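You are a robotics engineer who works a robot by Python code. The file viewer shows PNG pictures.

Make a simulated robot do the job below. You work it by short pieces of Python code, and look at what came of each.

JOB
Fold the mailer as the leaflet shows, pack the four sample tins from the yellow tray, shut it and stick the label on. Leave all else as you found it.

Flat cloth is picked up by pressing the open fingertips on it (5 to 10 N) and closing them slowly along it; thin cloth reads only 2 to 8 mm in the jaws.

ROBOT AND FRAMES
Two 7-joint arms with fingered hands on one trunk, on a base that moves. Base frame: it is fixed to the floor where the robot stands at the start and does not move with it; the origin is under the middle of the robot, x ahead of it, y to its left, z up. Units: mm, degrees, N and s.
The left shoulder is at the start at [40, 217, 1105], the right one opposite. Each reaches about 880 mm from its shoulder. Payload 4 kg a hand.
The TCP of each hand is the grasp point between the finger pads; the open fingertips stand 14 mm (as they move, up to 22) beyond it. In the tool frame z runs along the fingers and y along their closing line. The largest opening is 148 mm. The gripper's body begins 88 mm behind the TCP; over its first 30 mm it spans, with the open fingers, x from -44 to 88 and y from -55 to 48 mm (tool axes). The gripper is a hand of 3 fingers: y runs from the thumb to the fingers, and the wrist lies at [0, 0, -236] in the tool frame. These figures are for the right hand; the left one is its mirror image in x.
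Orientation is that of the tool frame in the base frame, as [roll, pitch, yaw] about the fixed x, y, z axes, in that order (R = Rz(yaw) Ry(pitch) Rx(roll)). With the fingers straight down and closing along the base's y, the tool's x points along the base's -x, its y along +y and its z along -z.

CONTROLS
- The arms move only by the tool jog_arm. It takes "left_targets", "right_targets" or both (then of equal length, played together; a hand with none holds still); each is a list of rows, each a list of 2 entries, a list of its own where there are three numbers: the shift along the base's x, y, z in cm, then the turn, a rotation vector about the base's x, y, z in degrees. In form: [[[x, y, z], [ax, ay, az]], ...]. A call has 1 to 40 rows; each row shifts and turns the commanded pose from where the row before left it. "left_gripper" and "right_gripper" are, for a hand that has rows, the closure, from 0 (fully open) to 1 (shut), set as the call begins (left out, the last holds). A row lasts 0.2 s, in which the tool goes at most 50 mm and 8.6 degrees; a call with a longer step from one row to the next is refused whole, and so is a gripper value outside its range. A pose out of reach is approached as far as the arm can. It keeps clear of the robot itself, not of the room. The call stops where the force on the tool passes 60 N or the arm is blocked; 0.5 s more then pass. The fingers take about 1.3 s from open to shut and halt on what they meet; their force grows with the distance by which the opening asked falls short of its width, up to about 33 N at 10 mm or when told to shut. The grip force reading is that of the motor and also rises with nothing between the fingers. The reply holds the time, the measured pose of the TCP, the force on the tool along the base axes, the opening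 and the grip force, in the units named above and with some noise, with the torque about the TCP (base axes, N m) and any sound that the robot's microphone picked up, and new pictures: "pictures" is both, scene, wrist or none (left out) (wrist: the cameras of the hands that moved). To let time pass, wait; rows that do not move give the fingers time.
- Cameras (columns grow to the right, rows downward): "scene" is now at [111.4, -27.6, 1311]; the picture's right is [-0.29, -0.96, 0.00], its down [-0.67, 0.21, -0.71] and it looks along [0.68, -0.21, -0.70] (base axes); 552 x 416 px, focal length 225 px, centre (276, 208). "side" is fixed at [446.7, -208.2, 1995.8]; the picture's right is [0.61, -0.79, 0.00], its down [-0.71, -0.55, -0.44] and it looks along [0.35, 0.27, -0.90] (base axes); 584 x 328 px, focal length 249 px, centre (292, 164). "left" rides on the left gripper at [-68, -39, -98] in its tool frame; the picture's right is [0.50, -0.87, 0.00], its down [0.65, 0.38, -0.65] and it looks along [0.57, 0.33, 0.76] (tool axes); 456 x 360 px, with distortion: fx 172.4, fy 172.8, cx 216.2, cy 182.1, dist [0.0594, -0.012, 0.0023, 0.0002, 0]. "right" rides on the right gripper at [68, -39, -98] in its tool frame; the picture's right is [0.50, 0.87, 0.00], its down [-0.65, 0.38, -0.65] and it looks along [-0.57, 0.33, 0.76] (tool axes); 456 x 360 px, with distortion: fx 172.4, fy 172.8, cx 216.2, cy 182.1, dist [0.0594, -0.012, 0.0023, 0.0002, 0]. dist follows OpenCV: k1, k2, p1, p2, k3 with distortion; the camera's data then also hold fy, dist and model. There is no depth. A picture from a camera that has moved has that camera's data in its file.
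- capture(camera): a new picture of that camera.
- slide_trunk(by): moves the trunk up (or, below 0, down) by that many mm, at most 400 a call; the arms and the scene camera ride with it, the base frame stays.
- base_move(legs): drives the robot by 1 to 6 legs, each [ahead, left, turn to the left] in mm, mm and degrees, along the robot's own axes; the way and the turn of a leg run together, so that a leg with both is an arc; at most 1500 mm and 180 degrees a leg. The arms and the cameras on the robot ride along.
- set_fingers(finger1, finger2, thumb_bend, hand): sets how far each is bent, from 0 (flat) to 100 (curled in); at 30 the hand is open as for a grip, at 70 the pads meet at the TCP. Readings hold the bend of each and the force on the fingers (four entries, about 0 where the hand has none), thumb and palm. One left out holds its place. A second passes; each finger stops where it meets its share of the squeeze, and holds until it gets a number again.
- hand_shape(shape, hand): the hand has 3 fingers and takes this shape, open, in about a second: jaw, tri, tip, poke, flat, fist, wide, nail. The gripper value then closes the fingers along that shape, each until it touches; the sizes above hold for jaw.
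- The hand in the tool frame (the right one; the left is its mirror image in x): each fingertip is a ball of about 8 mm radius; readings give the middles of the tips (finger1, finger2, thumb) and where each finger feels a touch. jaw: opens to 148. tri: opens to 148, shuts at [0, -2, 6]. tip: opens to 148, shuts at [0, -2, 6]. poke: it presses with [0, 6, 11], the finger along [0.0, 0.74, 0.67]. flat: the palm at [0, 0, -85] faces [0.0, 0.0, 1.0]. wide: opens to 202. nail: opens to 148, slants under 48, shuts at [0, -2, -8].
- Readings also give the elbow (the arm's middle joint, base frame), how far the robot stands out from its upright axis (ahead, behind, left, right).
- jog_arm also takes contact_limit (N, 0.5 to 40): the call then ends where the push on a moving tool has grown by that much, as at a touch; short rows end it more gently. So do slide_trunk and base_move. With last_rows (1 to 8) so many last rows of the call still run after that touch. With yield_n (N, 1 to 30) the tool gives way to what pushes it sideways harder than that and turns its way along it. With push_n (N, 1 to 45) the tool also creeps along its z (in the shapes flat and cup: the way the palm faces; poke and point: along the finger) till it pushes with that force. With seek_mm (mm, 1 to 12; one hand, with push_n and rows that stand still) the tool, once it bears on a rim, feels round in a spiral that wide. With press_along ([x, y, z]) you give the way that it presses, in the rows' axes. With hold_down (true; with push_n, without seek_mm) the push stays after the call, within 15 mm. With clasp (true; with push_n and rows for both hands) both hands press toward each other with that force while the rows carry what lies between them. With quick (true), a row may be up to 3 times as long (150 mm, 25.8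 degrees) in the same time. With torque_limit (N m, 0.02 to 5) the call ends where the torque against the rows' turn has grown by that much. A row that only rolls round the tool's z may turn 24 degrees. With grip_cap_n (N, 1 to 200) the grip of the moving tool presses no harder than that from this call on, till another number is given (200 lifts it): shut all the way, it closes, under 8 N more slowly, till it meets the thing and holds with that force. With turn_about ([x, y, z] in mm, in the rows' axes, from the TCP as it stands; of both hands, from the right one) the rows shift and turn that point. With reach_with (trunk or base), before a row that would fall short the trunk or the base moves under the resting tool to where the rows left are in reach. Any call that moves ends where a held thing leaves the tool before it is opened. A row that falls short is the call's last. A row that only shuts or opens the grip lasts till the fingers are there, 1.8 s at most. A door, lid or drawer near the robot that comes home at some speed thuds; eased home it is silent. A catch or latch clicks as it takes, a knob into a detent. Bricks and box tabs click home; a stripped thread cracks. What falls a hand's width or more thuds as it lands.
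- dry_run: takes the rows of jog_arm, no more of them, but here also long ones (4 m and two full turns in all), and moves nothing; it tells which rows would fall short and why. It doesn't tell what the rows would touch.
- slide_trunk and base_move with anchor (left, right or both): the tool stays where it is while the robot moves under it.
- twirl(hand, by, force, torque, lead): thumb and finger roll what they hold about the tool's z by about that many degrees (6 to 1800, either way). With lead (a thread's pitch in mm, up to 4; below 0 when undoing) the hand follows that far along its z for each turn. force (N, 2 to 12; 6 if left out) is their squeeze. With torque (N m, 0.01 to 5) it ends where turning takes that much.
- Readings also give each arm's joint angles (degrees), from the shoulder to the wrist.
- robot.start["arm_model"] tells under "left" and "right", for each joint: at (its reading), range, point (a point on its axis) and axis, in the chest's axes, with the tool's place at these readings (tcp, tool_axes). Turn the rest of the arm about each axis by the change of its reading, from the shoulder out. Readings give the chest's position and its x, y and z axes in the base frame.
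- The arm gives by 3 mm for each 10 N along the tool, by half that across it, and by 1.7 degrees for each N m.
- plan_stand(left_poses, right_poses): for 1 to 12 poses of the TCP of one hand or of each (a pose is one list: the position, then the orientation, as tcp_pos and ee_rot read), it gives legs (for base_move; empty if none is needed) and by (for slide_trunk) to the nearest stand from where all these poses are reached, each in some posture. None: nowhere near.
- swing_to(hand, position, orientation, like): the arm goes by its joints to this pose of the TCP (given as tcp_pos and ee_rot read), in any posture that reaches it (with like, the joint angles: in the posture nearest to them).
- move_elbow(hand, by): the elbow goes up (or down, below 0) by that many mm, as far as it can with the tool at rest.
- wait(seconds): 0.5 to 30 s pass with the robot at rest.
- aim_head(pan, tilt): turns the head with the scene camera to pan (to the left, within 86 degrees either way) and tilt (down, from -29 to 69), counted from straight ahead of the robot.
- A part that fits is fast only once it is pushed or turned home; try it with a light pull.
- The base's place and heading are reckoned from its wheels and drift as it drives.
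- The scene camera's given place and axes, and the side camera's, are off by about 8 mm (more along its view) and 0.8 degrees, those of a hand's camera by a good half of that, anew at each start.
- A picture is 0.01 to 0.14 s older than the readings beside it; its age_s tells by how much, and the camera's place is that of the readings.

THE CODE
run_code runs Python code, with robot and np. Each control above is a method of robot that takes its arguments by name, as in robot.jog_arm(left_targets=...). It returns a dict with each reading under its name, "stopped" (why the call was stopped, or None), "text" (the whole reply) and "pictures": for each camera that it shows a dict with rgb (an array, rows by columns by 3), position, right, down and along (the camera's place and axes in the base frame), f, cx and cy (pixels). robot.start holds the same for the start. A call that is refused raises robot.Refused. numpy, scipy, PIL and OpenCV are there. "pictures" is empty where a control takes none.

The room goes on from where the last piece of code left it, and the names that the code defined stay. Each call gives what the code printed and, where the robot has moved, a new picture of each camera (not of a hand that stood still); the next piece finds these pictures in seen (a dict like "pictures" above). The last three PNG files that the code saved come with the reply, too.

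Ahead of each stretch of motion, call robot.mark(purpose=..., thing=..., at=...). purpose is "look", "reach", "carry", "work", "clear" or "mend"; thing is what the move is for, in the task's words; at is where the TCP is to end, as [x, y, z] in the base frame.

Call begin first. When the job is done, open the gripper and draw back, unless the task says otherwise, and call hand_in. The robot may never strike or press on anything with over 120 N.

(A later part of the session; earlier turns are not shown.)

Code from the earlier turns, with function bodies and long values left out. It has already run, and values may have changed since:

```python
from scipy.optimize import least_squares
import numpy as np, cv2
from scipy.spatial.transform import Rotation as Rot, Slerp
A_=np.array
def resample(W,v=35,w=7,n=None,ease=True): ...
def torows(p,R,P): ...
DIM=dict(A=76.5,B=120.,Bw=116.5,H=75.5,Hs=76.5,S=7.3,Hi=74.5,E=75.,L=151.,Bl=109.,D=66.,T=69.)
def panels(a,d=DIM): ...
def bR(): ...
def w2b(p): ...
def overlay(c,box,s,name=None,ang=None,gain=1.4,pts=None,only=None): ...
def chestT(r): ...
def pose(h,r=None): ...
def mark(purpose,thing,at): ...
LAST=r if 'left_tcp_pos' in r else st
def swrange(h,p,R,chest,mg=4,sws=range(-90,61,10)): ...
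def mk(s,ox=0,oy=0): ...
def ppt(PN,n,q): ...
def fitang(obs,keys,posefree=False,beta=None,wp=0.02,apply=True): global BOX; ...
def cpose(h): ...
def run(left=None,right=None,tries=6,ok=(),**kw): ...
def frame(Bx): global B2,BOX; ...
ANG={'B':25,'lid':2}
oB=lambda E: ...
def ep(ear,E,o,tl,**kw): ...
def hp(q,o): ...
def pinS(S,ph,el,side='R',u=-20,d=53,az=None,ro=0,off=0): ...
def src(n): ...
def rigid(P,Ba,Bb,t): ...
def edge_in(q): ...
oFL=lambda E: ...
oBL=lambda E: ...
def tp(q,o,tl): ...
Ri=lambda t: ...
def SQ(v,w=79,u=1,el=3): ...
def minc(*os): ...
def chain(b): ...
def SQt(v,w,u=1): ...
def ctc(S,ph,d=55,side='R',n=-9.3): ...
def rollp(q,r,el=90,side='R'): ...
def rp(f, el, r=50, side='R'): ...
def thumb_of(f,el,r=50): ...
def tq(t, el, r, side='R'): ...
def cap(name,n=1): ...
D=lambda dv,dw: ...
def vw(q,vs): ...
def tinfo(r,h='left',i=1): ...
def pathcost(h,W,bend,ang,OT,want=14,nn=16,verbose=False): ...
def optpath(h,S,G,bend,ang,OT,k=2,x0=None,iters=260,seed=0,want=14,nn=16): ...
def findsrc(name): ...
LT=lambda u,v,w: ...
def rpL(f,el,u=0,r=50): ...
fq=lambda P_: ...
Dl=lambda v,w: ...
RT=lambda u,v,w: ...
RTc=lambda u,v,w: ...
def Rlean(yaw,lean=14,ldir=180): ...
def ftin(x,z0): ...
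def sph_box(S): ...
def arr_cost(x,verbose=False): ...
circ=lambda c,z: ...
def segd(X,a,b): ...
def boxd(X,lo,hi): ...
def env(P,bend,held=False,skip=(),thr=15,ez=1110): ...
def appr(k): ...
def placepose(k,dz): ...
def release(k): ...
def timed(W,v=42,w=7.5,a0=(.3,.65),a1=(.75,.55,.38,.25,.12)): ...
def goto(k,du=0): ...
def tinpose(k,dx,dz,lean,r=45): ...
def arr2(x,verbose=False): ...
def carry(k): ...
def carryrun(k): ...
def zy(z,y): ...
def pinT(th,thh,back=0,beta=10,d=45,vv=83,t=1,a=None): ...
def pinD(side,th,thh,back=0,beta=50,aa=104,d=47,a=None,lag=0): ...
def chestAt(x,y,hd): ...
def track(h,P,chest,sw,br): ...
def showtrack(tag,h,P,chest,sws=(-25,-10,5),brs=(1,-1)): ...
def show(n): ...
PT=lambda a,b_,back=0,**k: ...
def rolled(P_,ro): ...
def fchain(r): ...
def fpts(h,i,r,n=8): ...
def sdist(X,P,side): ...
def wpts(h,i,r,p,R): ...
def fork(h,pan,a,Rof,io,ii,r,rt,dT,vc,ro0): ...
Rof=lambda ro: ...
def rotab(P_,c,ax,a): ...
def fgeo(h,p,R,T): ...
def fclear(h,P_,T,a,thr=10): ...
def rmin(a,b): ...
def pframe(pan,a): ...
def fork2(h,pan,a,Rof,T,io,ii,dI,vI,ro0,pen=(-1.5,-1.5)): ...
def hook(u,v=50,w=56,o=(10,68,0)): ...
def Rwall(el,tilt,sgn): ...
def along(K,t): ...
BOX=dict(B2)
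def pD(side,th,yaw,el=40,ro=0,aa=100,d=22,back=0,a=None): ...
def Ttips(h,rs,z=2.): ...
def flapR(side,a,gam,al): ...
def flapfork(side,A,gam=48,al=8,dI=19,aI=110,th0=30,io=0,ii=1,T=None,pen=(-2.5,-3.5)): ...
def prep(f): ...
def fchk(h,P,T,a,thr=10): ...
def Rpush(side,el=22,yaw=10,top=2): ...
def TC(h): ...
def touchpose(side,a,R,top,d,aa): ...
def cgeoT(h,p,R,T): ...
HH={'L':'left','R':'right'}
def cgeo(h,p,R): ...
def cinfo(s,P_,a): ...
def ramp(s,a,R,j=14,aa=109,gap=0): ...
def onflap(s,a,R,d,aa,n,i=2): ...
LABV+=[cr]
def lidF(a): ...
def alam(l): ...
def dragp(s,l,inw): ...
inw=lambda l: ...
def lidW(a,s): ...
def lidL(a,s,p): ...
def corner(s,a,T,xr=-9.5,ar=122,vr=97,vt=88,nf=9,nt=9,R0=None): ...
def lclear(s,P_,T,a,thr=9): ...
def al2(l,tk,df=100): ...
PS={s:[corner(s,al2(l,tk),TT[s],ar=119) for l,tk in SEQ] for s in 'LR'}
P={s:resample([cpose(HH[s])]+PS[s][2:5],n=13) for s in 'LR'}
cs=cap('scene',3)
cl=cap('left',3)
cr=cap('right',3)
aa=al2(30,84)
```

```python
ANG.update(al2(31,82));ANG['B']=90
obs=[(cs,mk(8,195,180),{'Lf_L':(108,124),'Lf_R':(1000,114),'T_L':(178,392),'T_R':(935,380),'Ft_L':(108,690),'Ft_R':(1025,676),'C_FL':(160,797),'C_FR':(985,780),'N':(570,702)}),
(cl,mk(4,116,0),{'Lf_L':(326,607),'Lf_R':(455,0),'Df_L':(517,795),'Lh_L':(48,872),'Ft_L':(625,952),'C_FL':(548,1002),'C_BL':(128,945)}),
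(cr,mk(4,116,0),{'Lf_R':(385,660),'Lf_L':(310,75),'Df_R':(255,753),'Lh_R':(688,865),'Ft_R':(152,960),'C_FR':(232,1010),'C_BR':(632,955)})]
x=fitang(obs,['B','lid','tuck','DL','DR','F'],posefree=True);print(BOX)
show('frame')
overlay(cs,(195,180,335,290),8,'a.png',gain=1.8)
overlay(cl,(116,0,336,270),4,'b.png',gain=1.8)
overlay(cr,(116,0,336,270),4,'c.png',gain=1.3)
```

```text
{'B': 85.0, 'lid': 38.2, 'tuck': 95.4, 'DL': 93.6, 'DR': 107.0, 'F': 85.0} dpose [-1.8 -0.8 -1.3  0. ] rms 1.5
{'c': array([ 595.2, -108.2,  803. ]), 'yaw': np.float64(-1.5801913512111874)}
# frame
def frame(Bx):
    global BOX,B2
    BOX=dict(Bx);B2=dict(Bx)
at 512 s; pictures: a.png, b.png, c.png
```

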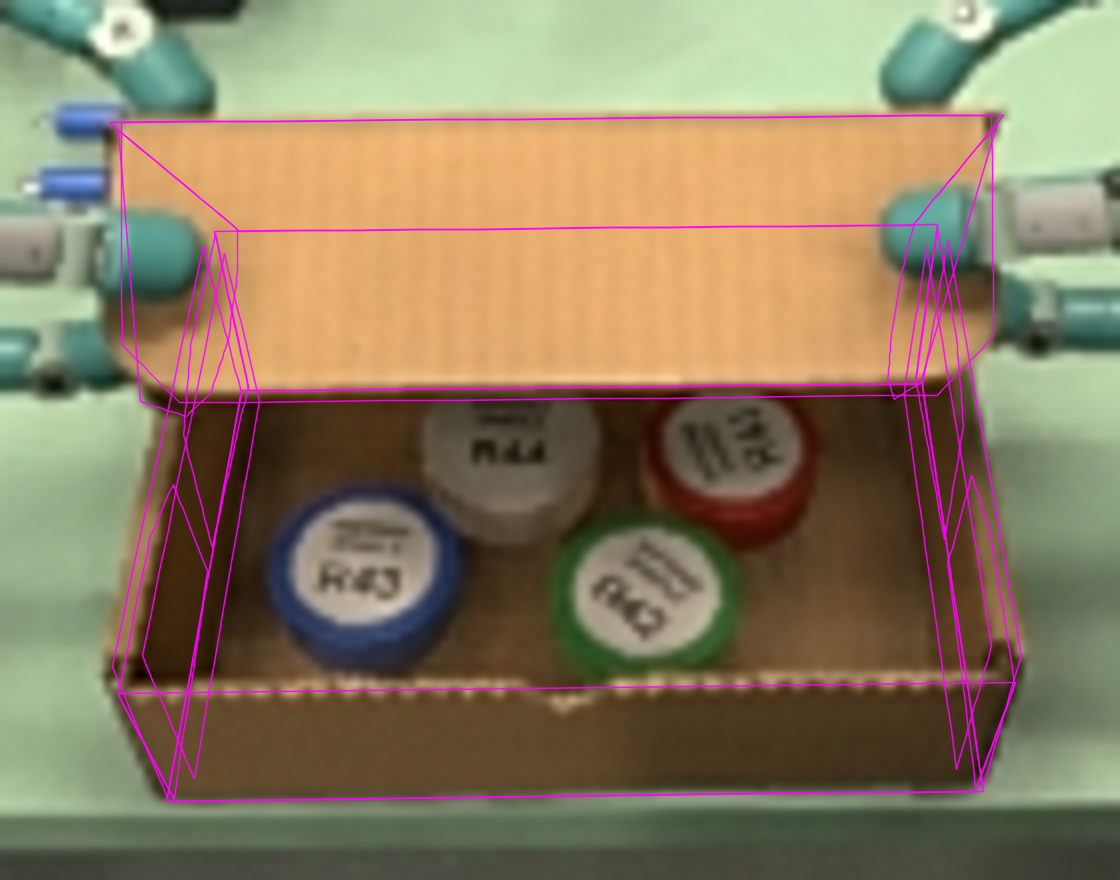

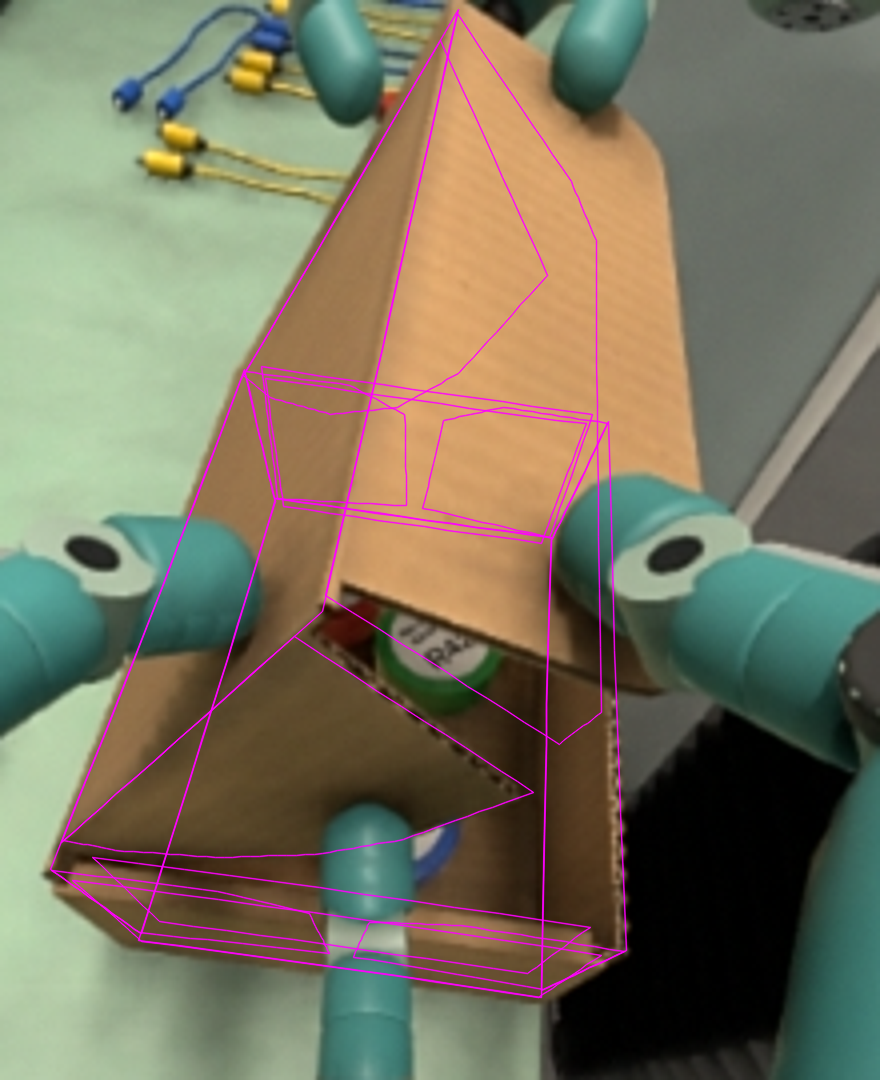

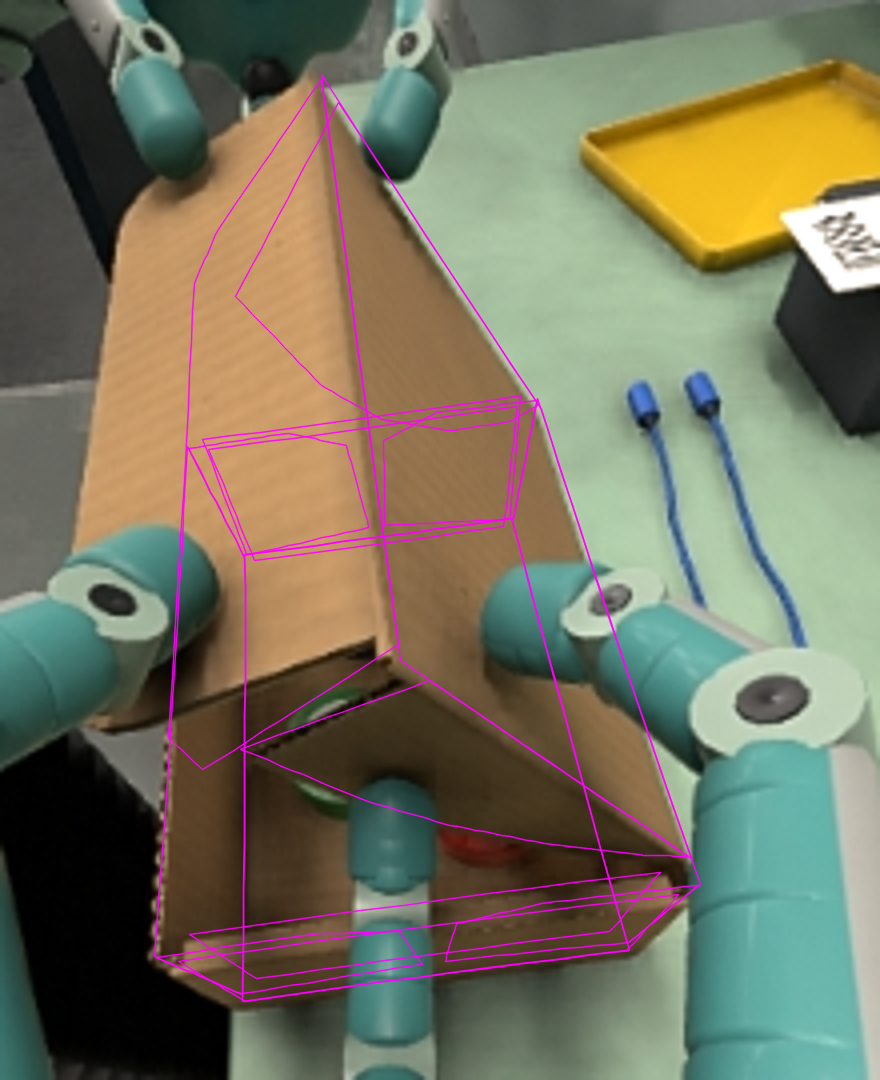

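```python
BOX['c']=A_([596.,-108.2,803]);BOX['yaw']=-1.4;frame(BOX)
ANG.update(B=87,lid=35.5,tuck=80,DL=96,DR=104,F=84.5)
def al3(l,tk,df=95,B_=88): return {**ANG,'B':B_,'lid':l+90-B_,'tuck':tk,'DL':df,'DR':df}
def corner2(s,a,T,vf,xr=-9.5,ar=119,vr=97,vt=88,nt=9,R0=None):
    T=A_(T,float);pr=lidW(a,s)(xr,ar,vr);Pt,ot,_,_,ntu=pframe('tuck',a)
    if R0 is None: R0=corner(s,a,T,ar=ar)[1]
    def mkp(x):
        R=Rot.from_rotvec(x).as_matrix()@R0;return pr-R@T[0],R
    def f(x):
        p,R=mkp(x);F=p+R@T[1];U=p+R@T[2];return [lidL(a,s,F)[2]-vf,-(U-ot)@ntu-nt,lidL(a,s,U)[2]-vt]
    z=least_squares(f,np.zeros(3));return mkp(z.x)
TT={s:A_(LAST[HH[s]+'_fingertips'],float) for s in 'LR'}
def info(s,P,a,T,thr=5):
    Pt,ot,dt,_,nt=pframe('tuck',a);X=[P[0]+P[1]@t for t in T]
    return 'p %s z %s tips %s d %.0f %s'%(P[0].round(0),P[1][:,2].round(2),w2b(A_(X)).round(0).tolist(),(X[2]-ot)@dt,lclear(s,P,T,a,thr))
for s in 'LR':
    print(s,'now',[lidL(ANG,s,pose(HH[s])[0]+pose(HH[s])[1]@t).round(1).tolist() for t in TT[s]],info(s,pose(HH[s]),ANG,TT[s]))
SEQ=[(43,87,112,119),(52,96,126,119),(61,103,136,117),(69,101,138,105)]
for s in 'LR':
    Q=[]
    for l,tk,vf,ar in SEQ:
        a=al3(l,tk);P=corner2(s,a,TT[s],vf,ar=ar);Q.append(P)
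        print(s,l,tk,info(s,P,a,TT[s]),'tip',ppt(panels(a),'tuck',[368,0,0]).round(0))
        print('     ',swrange(HH[s],*P,chestT(LAST)))
    showtrack(s,HH[s],[pose(HH[s])]+Q,chestT(LAST),brs=(1,))
overlay(cl,(116,0,336,270),4,'b.png',gain=1.8)
overlay(cr,(116,0,336,270),4,'c.png',gain=1.3)
```

```text
L now [[-7.9, 123.1, 98.0], [48.0, 91.6, 114.5], [37.5, 165.8, 87.6]] p [593.  -3. 976.] z [ 0.1 -0.9 -0.3] tips [[21.0, 98.0, 182.0], [-10.0, 115.0, 126.0], [-41.0, 88.0, 194.0]] d 40 {'lid:f0': (-1.2, 21), 'DL:f0': (-0.1, 21), 'DL:f1': (1.5, 23), 'tuck:f2': (3.0, 23)}
R now [[-12.3, 119.8, 95.8], [37.0, 98.0, 109.6], [32.6, 163.0, 85.7]] p [ 593. -212.  975.] z [ 0.1  0.9 -0.3] tips [[26.0, -96.0, 182.0], [-4.0, -110.0, 137.0], [-35.0, -86.0, 194.0]] d 35 {'lid:f0': (3.2, 21), 'DR:f0': (4.8, 21), 'DR:f1': (0.6, 23), 'tuck:f2': (1.1, 23)}
L 43 87 p [580.  -4. 955.] z [ 0.1 -0.9 -0.3] tips [[5.0, 97.0, 168.0], [-9.0, 112.0, 105.0], [-58.0, 88.0, 163.0]] d 40 {'lid:f0': (0.2, 21), 'DL:f0': (1.6, 21), 'DL:f1': (-2.2, 23), 'tuck:f2': (-0.0, 21)} tip [-75.   0. 137.]
      + ###########7#333  - ##########55#333 [34, 52, -30, 121, -84, 61, -131] [29, 45, -20, 121, 127, -72, 89]
L 52 96 p [571.  -0. 939.] z [ 0.3 -0.9 -0.4] tips [[-9.0, 97.0, 155.0], [-8.0, 126.0, 96.0], [-68.0, 88.0, 133.0]] d 43 {'lid:f0': (0.5, 23), 'DL:f0': (2.4, 21), 'tuck:f2': (-0.0, 23)} tip [-74.   0. 105.]
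      + 7###########3333  - ############3333 [32, 54, -28, 131, -106, 64, -126] [32, 54, -28, 131, 108, -64, 88]
L 61 103 p [564.   2. 921.] z [ 0.4 -0.8 -0.5] tips [[-19.0, 97.0, 139.0], [-10.0, 136.0, 87.0], [-71.0, 88.0, 105.0]] d 45 {'lid:f0': (0.5, 23), 'DL:f0': (3.1, 21), 'tuck:f2': (-0.0, 23)} tip [-69.   0.  78.]
      + 5444444444455333  - 4444444444447333 
L 69 101 p [563.   2. 907.] z [ 0.3 -0.7 -0.6] tips [[-16.0, 97.0, 121.0], [-17.0, 138.0, 69.0], [-73.0, 88.0, 96.0]] d 33 {'lid:f0': (0.5, 23), 'DL:f0': (4.3, 21), 'tuck:f2': (-0.0, 23)} tip [-71.   0.  58.]
      + .5##########5333  - .############333 [43, 58, -45, 138, -125, 64, -109] [43, 58, -45, 138, 90, -64, 106]
L +  | m   3 j4 q5  -78>-126 q6   63>  70 q7 -117>-112 | m   3 j4 q5  -61>-123 q6   49>  52 q7 -124>-101 | m   3 j4 q5  -39>-124 q6   39>  36 q7 -138> -87
R 43 87 p [ 575. -213.  955.] z [ 0.2  0.9 -0.3] tips [[5.0, -97.0, 168.0], [-12.0, -112.0, 117.0], [-58.0, -88.0, 163.0]] d 40 {'lid:f0': (0.4, 21), 'DR:f0': (1.8, 21), 'DR:f1': (-2.8, 23), 'tuck:f2': (0.0, 23)} tip [-75.   0. 137.]
      + ###########7#333  - ###########5#333 [33, 53, -28, 124, -90, 62, -124] [33, 53, -28, 124, 123, -62, 90]
R 52 96 p [ 565. -217.  940.] z [ 0.3  0.8 -0.5] tips [[-9.0, -97.0, 155.0], [-15.0, -126.0, 108.0], [-67.0, -88.0, 133.0]] d 43 {'lid:f0': (0.5, 23), 'DR:f0': (3.0, 21), 'tuck:f2': (-0.0, 23)} tip [-74.   0. 105.]
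      + 5###########5333  - 6###########3333 [36, 54, -29, 137, -118, 71, -114] [36, 54, -29, 137, 101, -71, 105]
R 61 103 p [ 557. -219.  924.] z [ 0.5  0.6 -0.6] tips [[-19.0, -97.0, 139.0], [-21.0, -136.0, 100.0], [-71.0, -88.0, 105.0]] d 45 {'lid:f0': (0.5, 23), 'DR:f0': (4.1, 21), 'tuck:f2': (-0.0, 23)} tip [-69.   0.  78.]
      + .754444444445433  - .444444444444433 
R 69 101 p [ 557. -219.  910.] z [ 0.4  0.5 -0.7] tips [[-16.0, -97.0, 121.0], [-26.0, -138.0, 85.0], [-73.0, -88.0, 96.0]] d 33 {'lid:f0': (0.5, 23), 'tuck:f2': (-0.0, 23)} tip [-71.   0.  58.]
      + ..55444444444533  - ..44444444444333 
R +  | m  -4 j4 q5  -80>-142 q6   61>  92 q7 -113>-101 | m  -4 j4 q5  -63>-139 q6   47>  75 q7 -119> -87 | m  -4 j4 q5  -40>-139 q6   36>  59 q7 -134> -73
at 512 s; pictures: b.png, c.png
```

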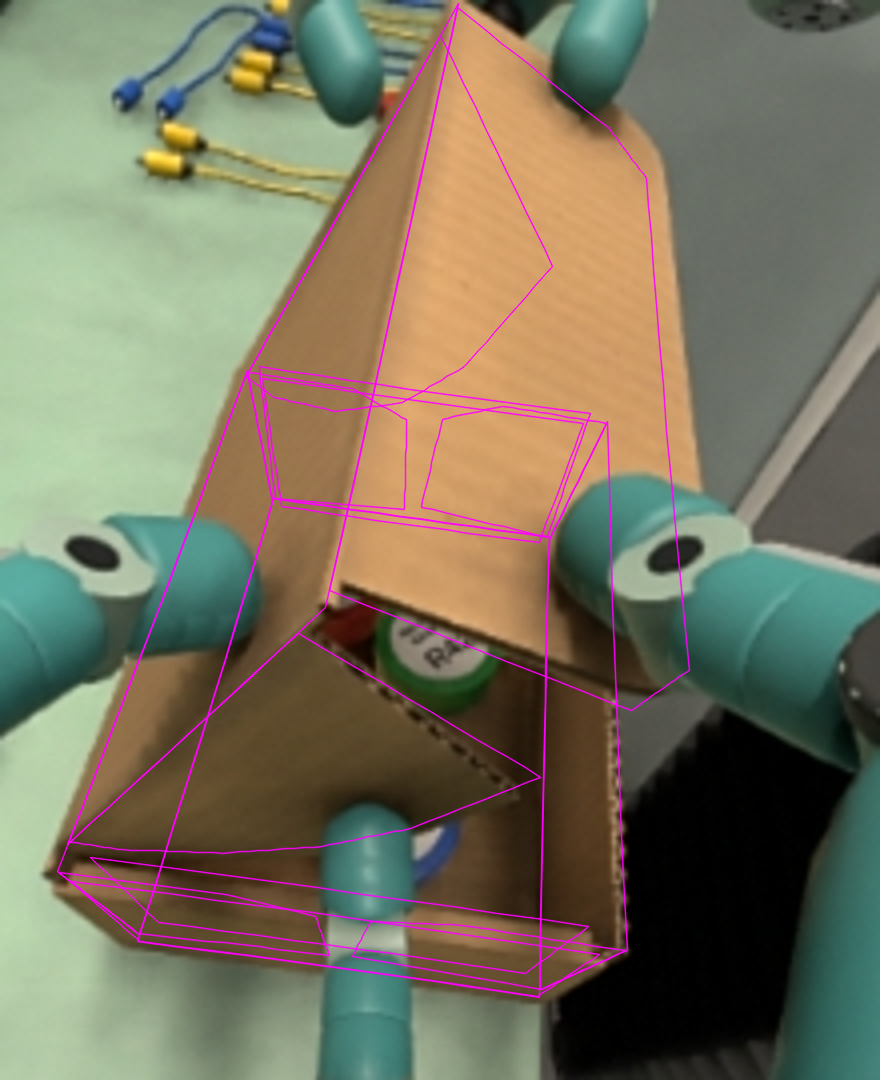

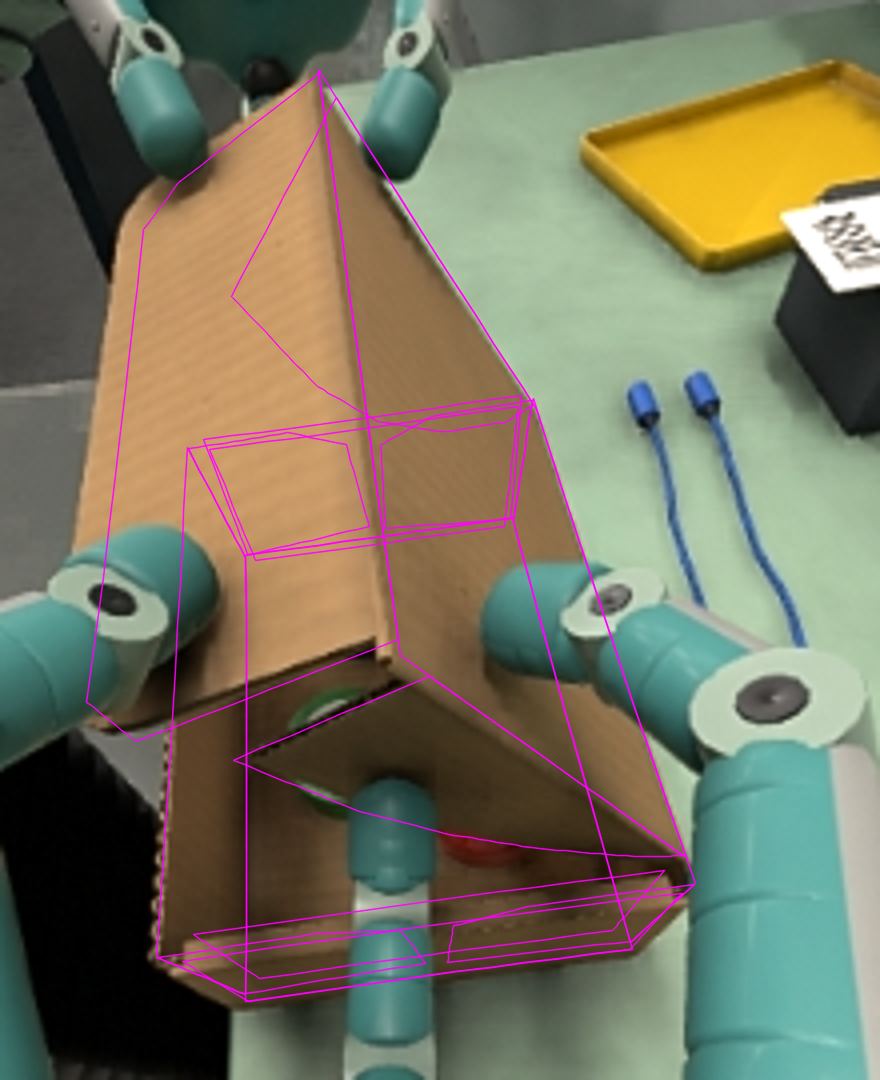

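```python
ANG.update(tuck=77)
SEQ=[(43,86,113,119,95,90),(52,96,125,119,91,93),(61,103,135,117,88,95),(69,101,137,105,87,95)]
QQ={}
for s in 'LR':
    Q=[]
    for l,tk,vf,ar,vr,vt in SEQ:
        a=al3(l,tk);P=corner2(s,a,TT[s],vf,ar=ar,vr=vr,vt=vt);Q.append(P)
        print(s,l,tk,info(s,P,a,TT[s],7))
        print('     ',swrange(HH[s],*P,chestT(LAST)))
    showtrack(s,HH[s],[pose(HH[s])]+Q,chestT(LAST),brs=(1,));QQ[s]=Q
d=robot.dry_run(**{HH[s]+'_targets':torows(*cpose(HH[s]),resample([cpose(HH[s])]+QQ[s],n=20)) for s in 'LR'});print(d['text'])
```

```text
L 43 86 p [581.  -4. 955.] z [ 0.1 -0.9 -0.3] tips [[5.0, 95.0, 168.0], [-9.0, 113.0, 106.0], [-58.0, 90.0, 164.0]] d 40 {'lid:f0': (0.5, 23), 'DL:f0': (3.0, 21), 'DL:f1': (-1.3, 23), 'tuck:f2': (-0.1, 21)}
      + ###########7#333  - ##########55#333 [38, 52, -32, 118, -83, 67, -134] [33, 45, -22, 118, 131, -77, 90]
L 52 96 p [573.  -2. 940.] z [ 0.1 -0.8 -0.5] tips [[-9.0, 91.0, 155.0], [-3.0, 125.0, 99.0], [-68.0, 93.0, 132.0]] d 44 {'lid:f0': (0.5, 23), 'DL:f0': (6.9, 21), 'tuck:f2': (-0.0, 23)}
      + 57###########333  - 6###########5333 [50, 58, -47, 126, -94, 61, -136] [41, 52, -34, 126, 119, -73, 83]
L 61 103 p [566.  -1. 925.] z [ 0.3 -0.7 -0.6] tips [[-19.0, 88.0, 139.0], [-3.0, 135.0, 96.0], [-71.0, 95.0, 104.0]] d 46 {'lid:f0': (0.5, 23), 'tuck:f2': (-0.0, 23)}
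      + .57##########533  - .############333 [66, 62, -67, 137, -119, 58, -119] [53, 57, -50, 137, 96, -70, 92]
L 69 101 p [567.  -1. 910.] z [ 0.2 -0.7 -0.7] tips [[-16.0, 87.0, 121.0], [-8.0, 137.0, 78.0], [-73.0, 95.0, 95.0]] d 34 {'lid:f0': (0.5, 23), 'tuck:f2': (-0.0, 23)}
      + ..5##########333  - ..###########333 [71, 58, -70, 133, -114, 66, -120] [58, 54, -54, 133, 105, -78, 99]
L +  | m   7 j4 q5  -78>-121 q6   63>  83 q7 -117>-128 | m   7 j4 q5  -61>-113 q6   49>  65 q7 -124>-120 | m   7 j4 q5  -39>-106 q6   39>  48 q7 -138>-112
R 43 86 p [ 576. -213.  955.] z [ 0.1  0.9 -0.4] tips [[5.0, -95.0, 168.0], [-11.0, -113.0, 118.0], [-58.0, -90.0, 164.0]] d 40 {'lid:f0': (0.5, 23), 'DR:f0': (3.3, 21), 'DR:f1': (-1.8, 23), 'tuck:f2': (-0.0, 23)}
      + ###########7#333  - ###########5#333 [37, 53, -30, 122, -89, 67, -127] [37, 53, -30, 122, 128, -67, 89]
R 52 96 p [ 567. -215.  941.] z [ 0.2  0.8 -0.6] tips [[-9.0, -91.0, 155.0], [-10.0, -125.0, 111.0], [-68.0, -93.0, 132.0]] d 44 {'lid:f0': (0.5, 23), 'tuck:f2': (0.0, 23)}
      + .7##########3333  - .###########3333 [54, 59, -48, 132, -106, 66, -122] [45, 53, -34, 132, 112, -78, 98]
R 61 103 p [ 560. -216.  928.] z [ 0.4  0.5 -0.8] tips [[-19.0, -88.0, 139.0], [-14.0, -135.0, 110.0], [-71.0, -95.0, 104.0]] d 45 {'lid:f0': (0.5, 23), 'tuck:f2': (-0.0, 23)}
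      + ...5444444444453  - ...4444444444433 
R 69 101 p [ 560. -216.  914.] z [ 0.3  0.4 -0.9] tips [[-16.0, -87.0, 121.0], [-18.0, -137.0, 97.0], [-73.0, -95.0, 96.0]] d 33 {'lid:f0': (0.5, 23), 'tuck:f2': (0.0, 23)}
      + ....544444444433  - ....444444444433 
R +  | m   0 j4 q5  -80>-142 q6   61> 109 q7 -113>-117 | m   0 j4 q5  -63>-133 q6   47>  90 q7 -119>-104 | m   0 j4 q5  -40>-127 q6   36>  72 q7 -134> -93
right hand would fall short: row 17 (row 17: joint 4 at its end (1 is at the shoulder); short by 3.0 mm and 3.0 degrees; another posture of the arm reaches the last pose; with reach_with the robot looks for a place from which the rows are in reach)
left fingertips at the last pose, as now bent (base frame): [[579.0, -22.0, 925.0], [591.0, 27.0, 883.0], [523.0, -12.0, 899.0]]
right fingertips at the last pose, as now bent (base frame): [[578.0, -193.0, 923.0], [575.0, -242.0, 899.0], [520.0, -200.0, 898.0]]
at 512 s; pictures: scene, side
```

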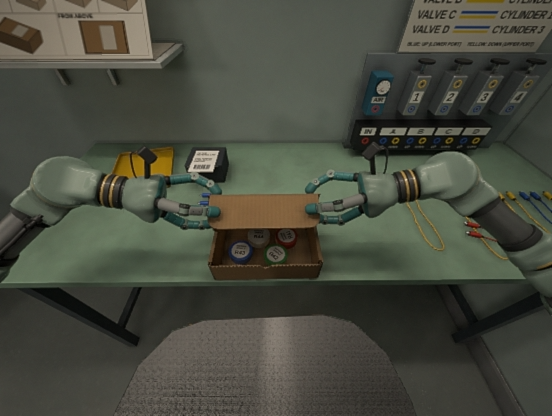

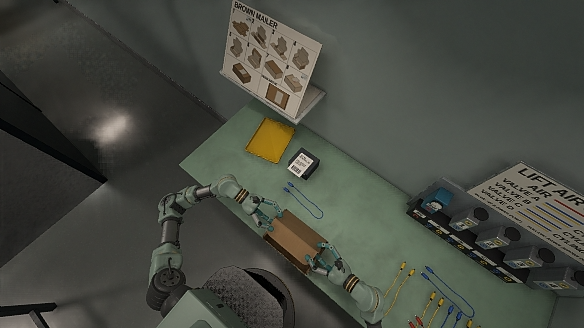

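```python
def mirP(P):
    Q=bR();M=Q@np.diag([1,-1,1.])@Q.T
    return BOX['c']+M@(P[0]-BOX['c']),M@P[1]@np.diag([-1,1,1.])
QQ['R']=[mirP(P) for P in QQ['L']]
for (l,tk,*_),P in zip(SEQ,QQ['R']): print(l,info('R',P,al3(l,tk),TT['R'],7))
d=robot.dry_run(**{HH[s]+'_targets':torows(*cpose(HH[s]),resample([cpose(HH[s])]+QQ[s],n=20)) for s in 'LR'});print(d['text'].split('\n')[0])
assert 'every row' in d['text']
mark('work','mailer lid and tuck flap',QQ['L'][1][0])
P={s:resample([cpose(HH[s])]+QQ[s][:2],n=12) for s in 'LR'}
r=run(left=P['L'],right=P['R'],check=True,tries=8)
cs=cap('scene',3);cl=cap('left',3);cr=cap('right',3)
aa=al3(52,96,90)
overlay(cs,(195,180,335,290),8,'a.png',ang=aa,gain=1.8)
overlay(cl,(0,0,456,360),2.5,'b.png',ang=aa,gain=1.8)
overlay(cr,(0,0,456,360),2.5,'c.png',ang=aa)
```

```text
43 p [ 575. -212.  955.] z [ 0.1  0.9 -0.3] tips [[4.0, -95.0, 169.0], [-12.0, -110.0, 118.0], [-59.0, -89.0, 164.0]] d 40 {'lid:f0': (0.8, 23), 'DR:f0': (3.4, 21), 'DR:f1': (-5.0, 23), 'tuck:f2': (0.7, 21)}
52 p [ 567. -213.  940.] z [ 0.2  0.8 -0.5] tips [[-10.0, -90.0, 156.0], [-9.0, -119.0, 108.0], [-69.0, -92.0, 133.0]] d 44 {'lid:f0': (0.5, 23), 'DR:f1': (3.5, 23), 'tuck:f2': (0.8, 23)}
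61 p [ 561. -214.  925.] z [ 0.3  0.7 -0.6] tips [[-20.0, -87.0, 140.0], [-10.0, -127.0, 102.0], [-72.0, -94.0, 104.0]] d 46 {'lid:f0': (0.3, 23), 'tuck:f2': (0.7, 23)}
69 p [ 561. -214.  910.] z [ 0.2  0.6 -0.7] tips [[-17.0, -86.0, 121.0], [-14.0, -128.0, 85.0], [-74.0, -94.0, 96.0]] d 34 {'lid:f0': (0.6, 23), 'SR:f1': (4.4, 23), 'tuck:f2': (0.6, 23)}
every row is in reach
t 514.9 stopped: None
  left p [569.7, -3.2, 940.0] rot [176.9, 59.8, 95.8] F [-1.1, 0.6, 0.5] T [-0.02, 0.02, 0.0] w 48.3 gf 0.8 bend [59.0, 50.0, 49.0] ff [0.1, 0.1, 0.0, 0.0, 0.9, 0.1]
    q [44.9, 55.4, -39.8, 125.8, -97.5, 66.7, -136.9] elbow [366.7, 400.5, 965.4] tips(box) [[-11.9, 89.6, 155.4], [-3.7, 120.3, 101.7], [-71.7, 92.4, 133.7]]
  right p [566.3, -212.2, 940.7] rot [176.6, -59.7, 81.3] F [-1.1, -3.0, 0.4] T [-0.04, 0.05, -0.03] w 47.7 gf 2.0 bend [59.0, 55.0, 51.0] ff [0.4, 2.3, 0.0, 0.0, 1.8, 0.1]
    q [44.4, 57.5, -40.5, 129.2, -100.4, 62.8, -130.3] elbow [357.6, -622.5, 968.5] tips(box) [[-9.9, -89.6, 157.0], [-8.8, -115.6, 109.6], [-69.2, -92.2, 133.3]]
  >> left_touch: [-, -, [4.1, -39.2, 8.0]]
  >> right_touch: [[19.0, 9.9, 8.2], [-27.0, 24.2, 16.9], [-3.8, -38.0, 8.7]]
  >> left joints allow a turn about the tool's z of: [30.0, -350.0]
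  >> right joints allow a turn about the tool's z of: [350.0, -40.0]
   cmd-meas left [ 2.9  1.4 -0.1] 0.2
   cmd-meas right [ 1.1 -1.1 -0.8] 0.4
at 515 s; pictures: scene, right, left, side, a.png, b.png, c.png
```

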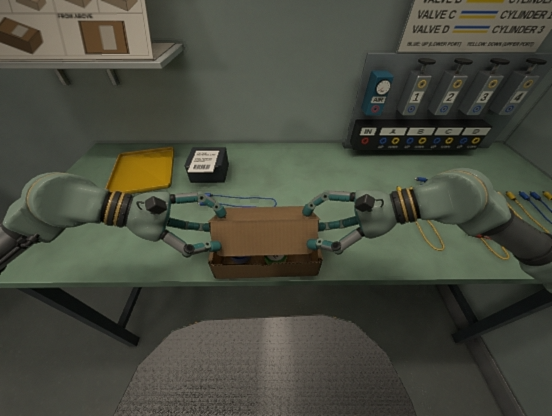

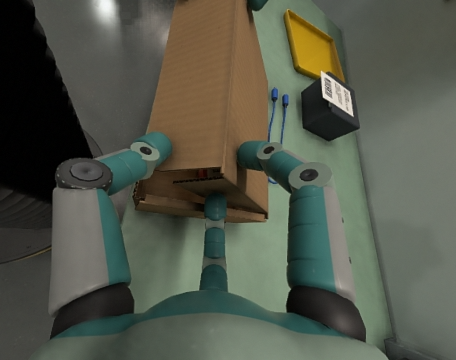

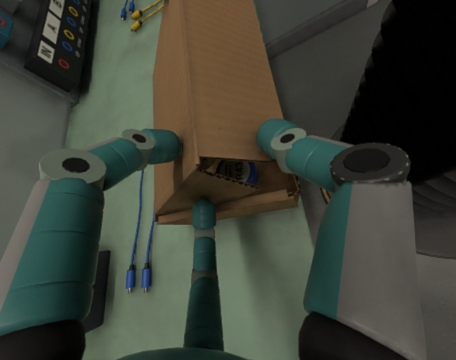

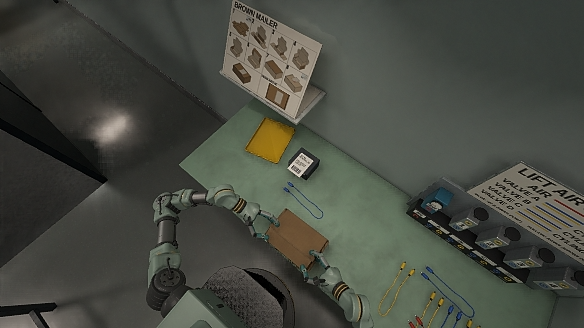

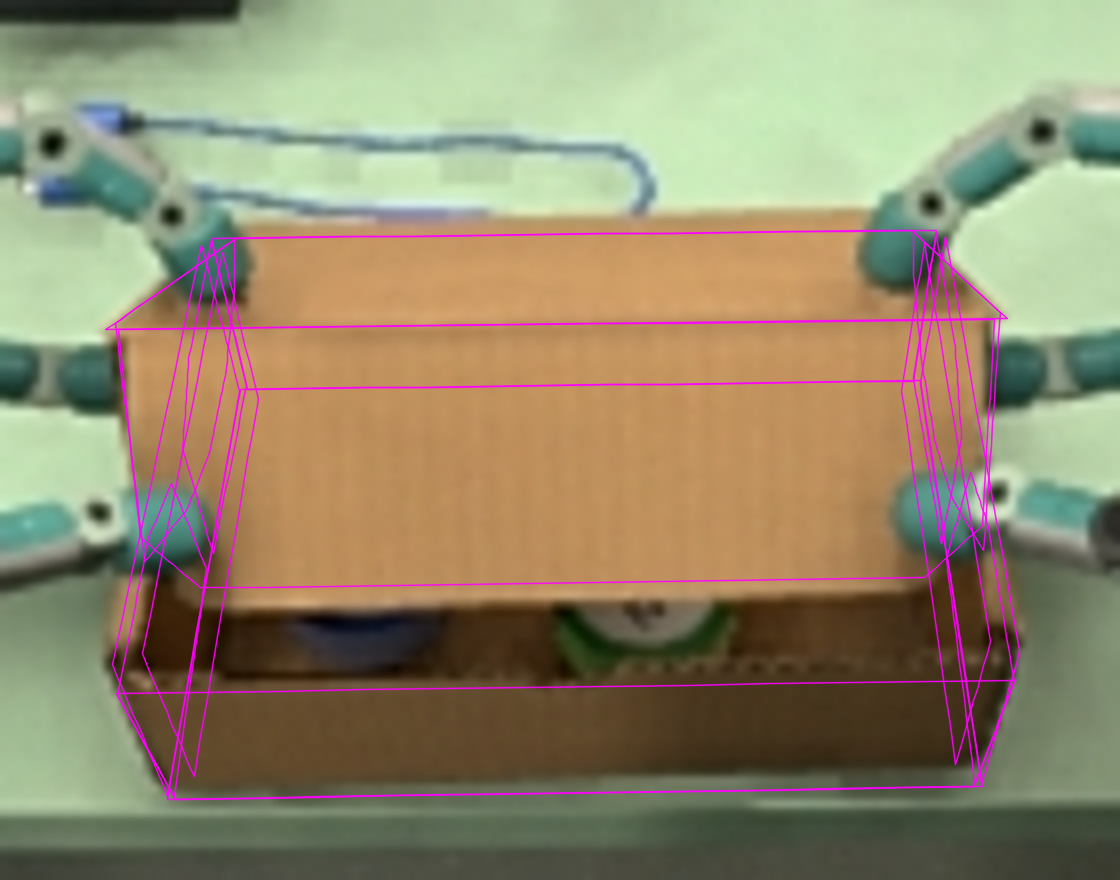

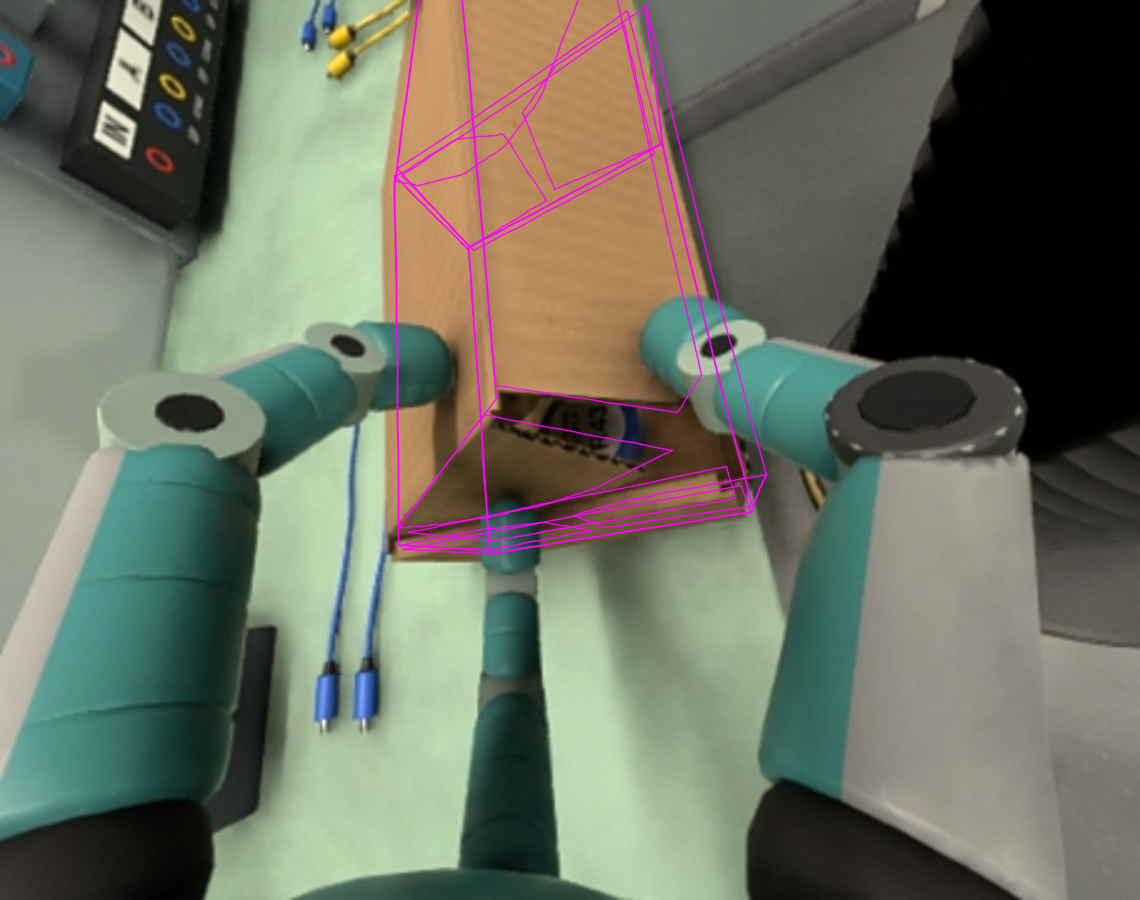

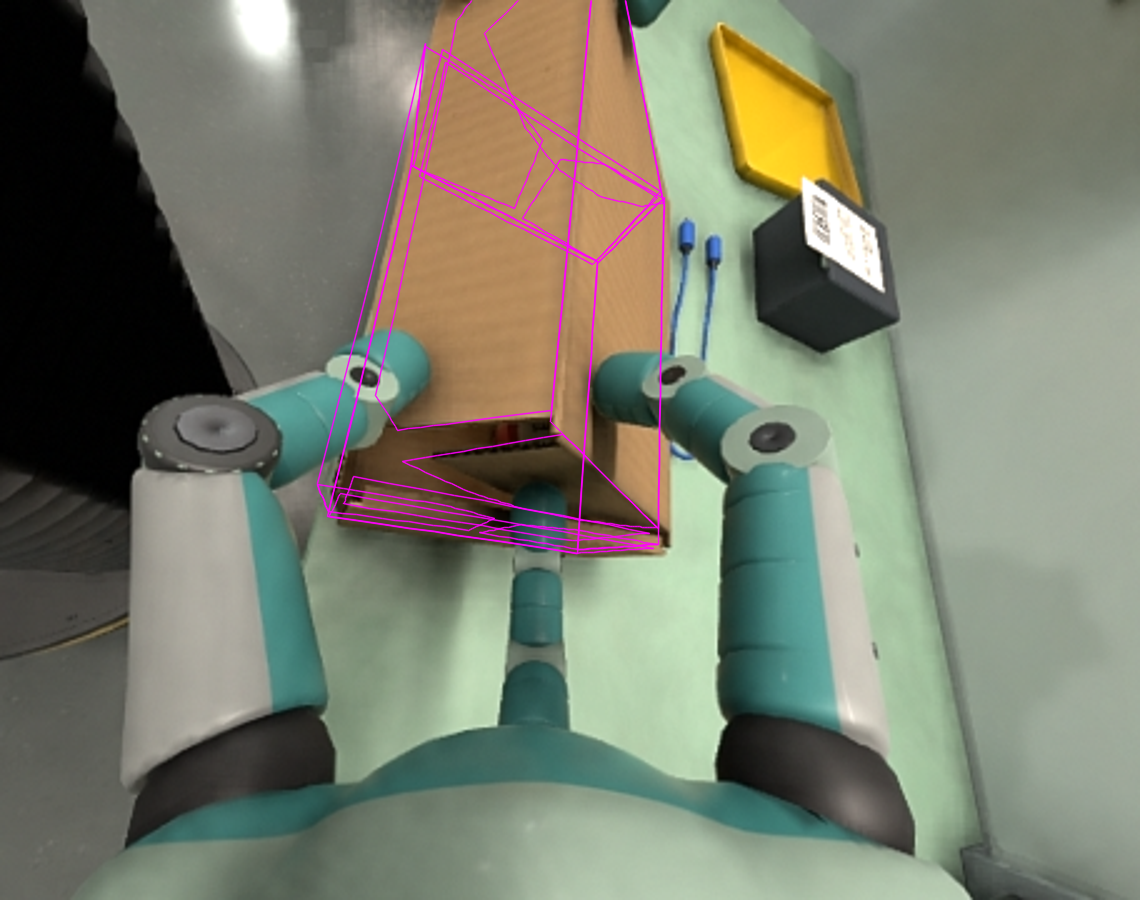

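```python
LABV.append(cr)
overlay(cs,(195,180,335,290),8,'a.png',ang=False,gain=1.8)
overlay(cl,(136,60,326,240),6,'b.png',ang=False,gain=2.2)
overlay(cr,(116,60,306,240),6,'c.png',ang=False,gain=1.6)
print(LAST['left_fingertips'],LAST['right_fingertips'])
```

```text
[[-24.3, 14.7, 6.0], [36.9, 26.6, 8.2], [-0.4, -44.3, 4.9]] [[25.3, 14.9, 6.0], [-28.6, 19.2, 8.0], [-0.2, -43.7, 5.7]]
at 515 s; pictures: a.png, b.png, c.png
```

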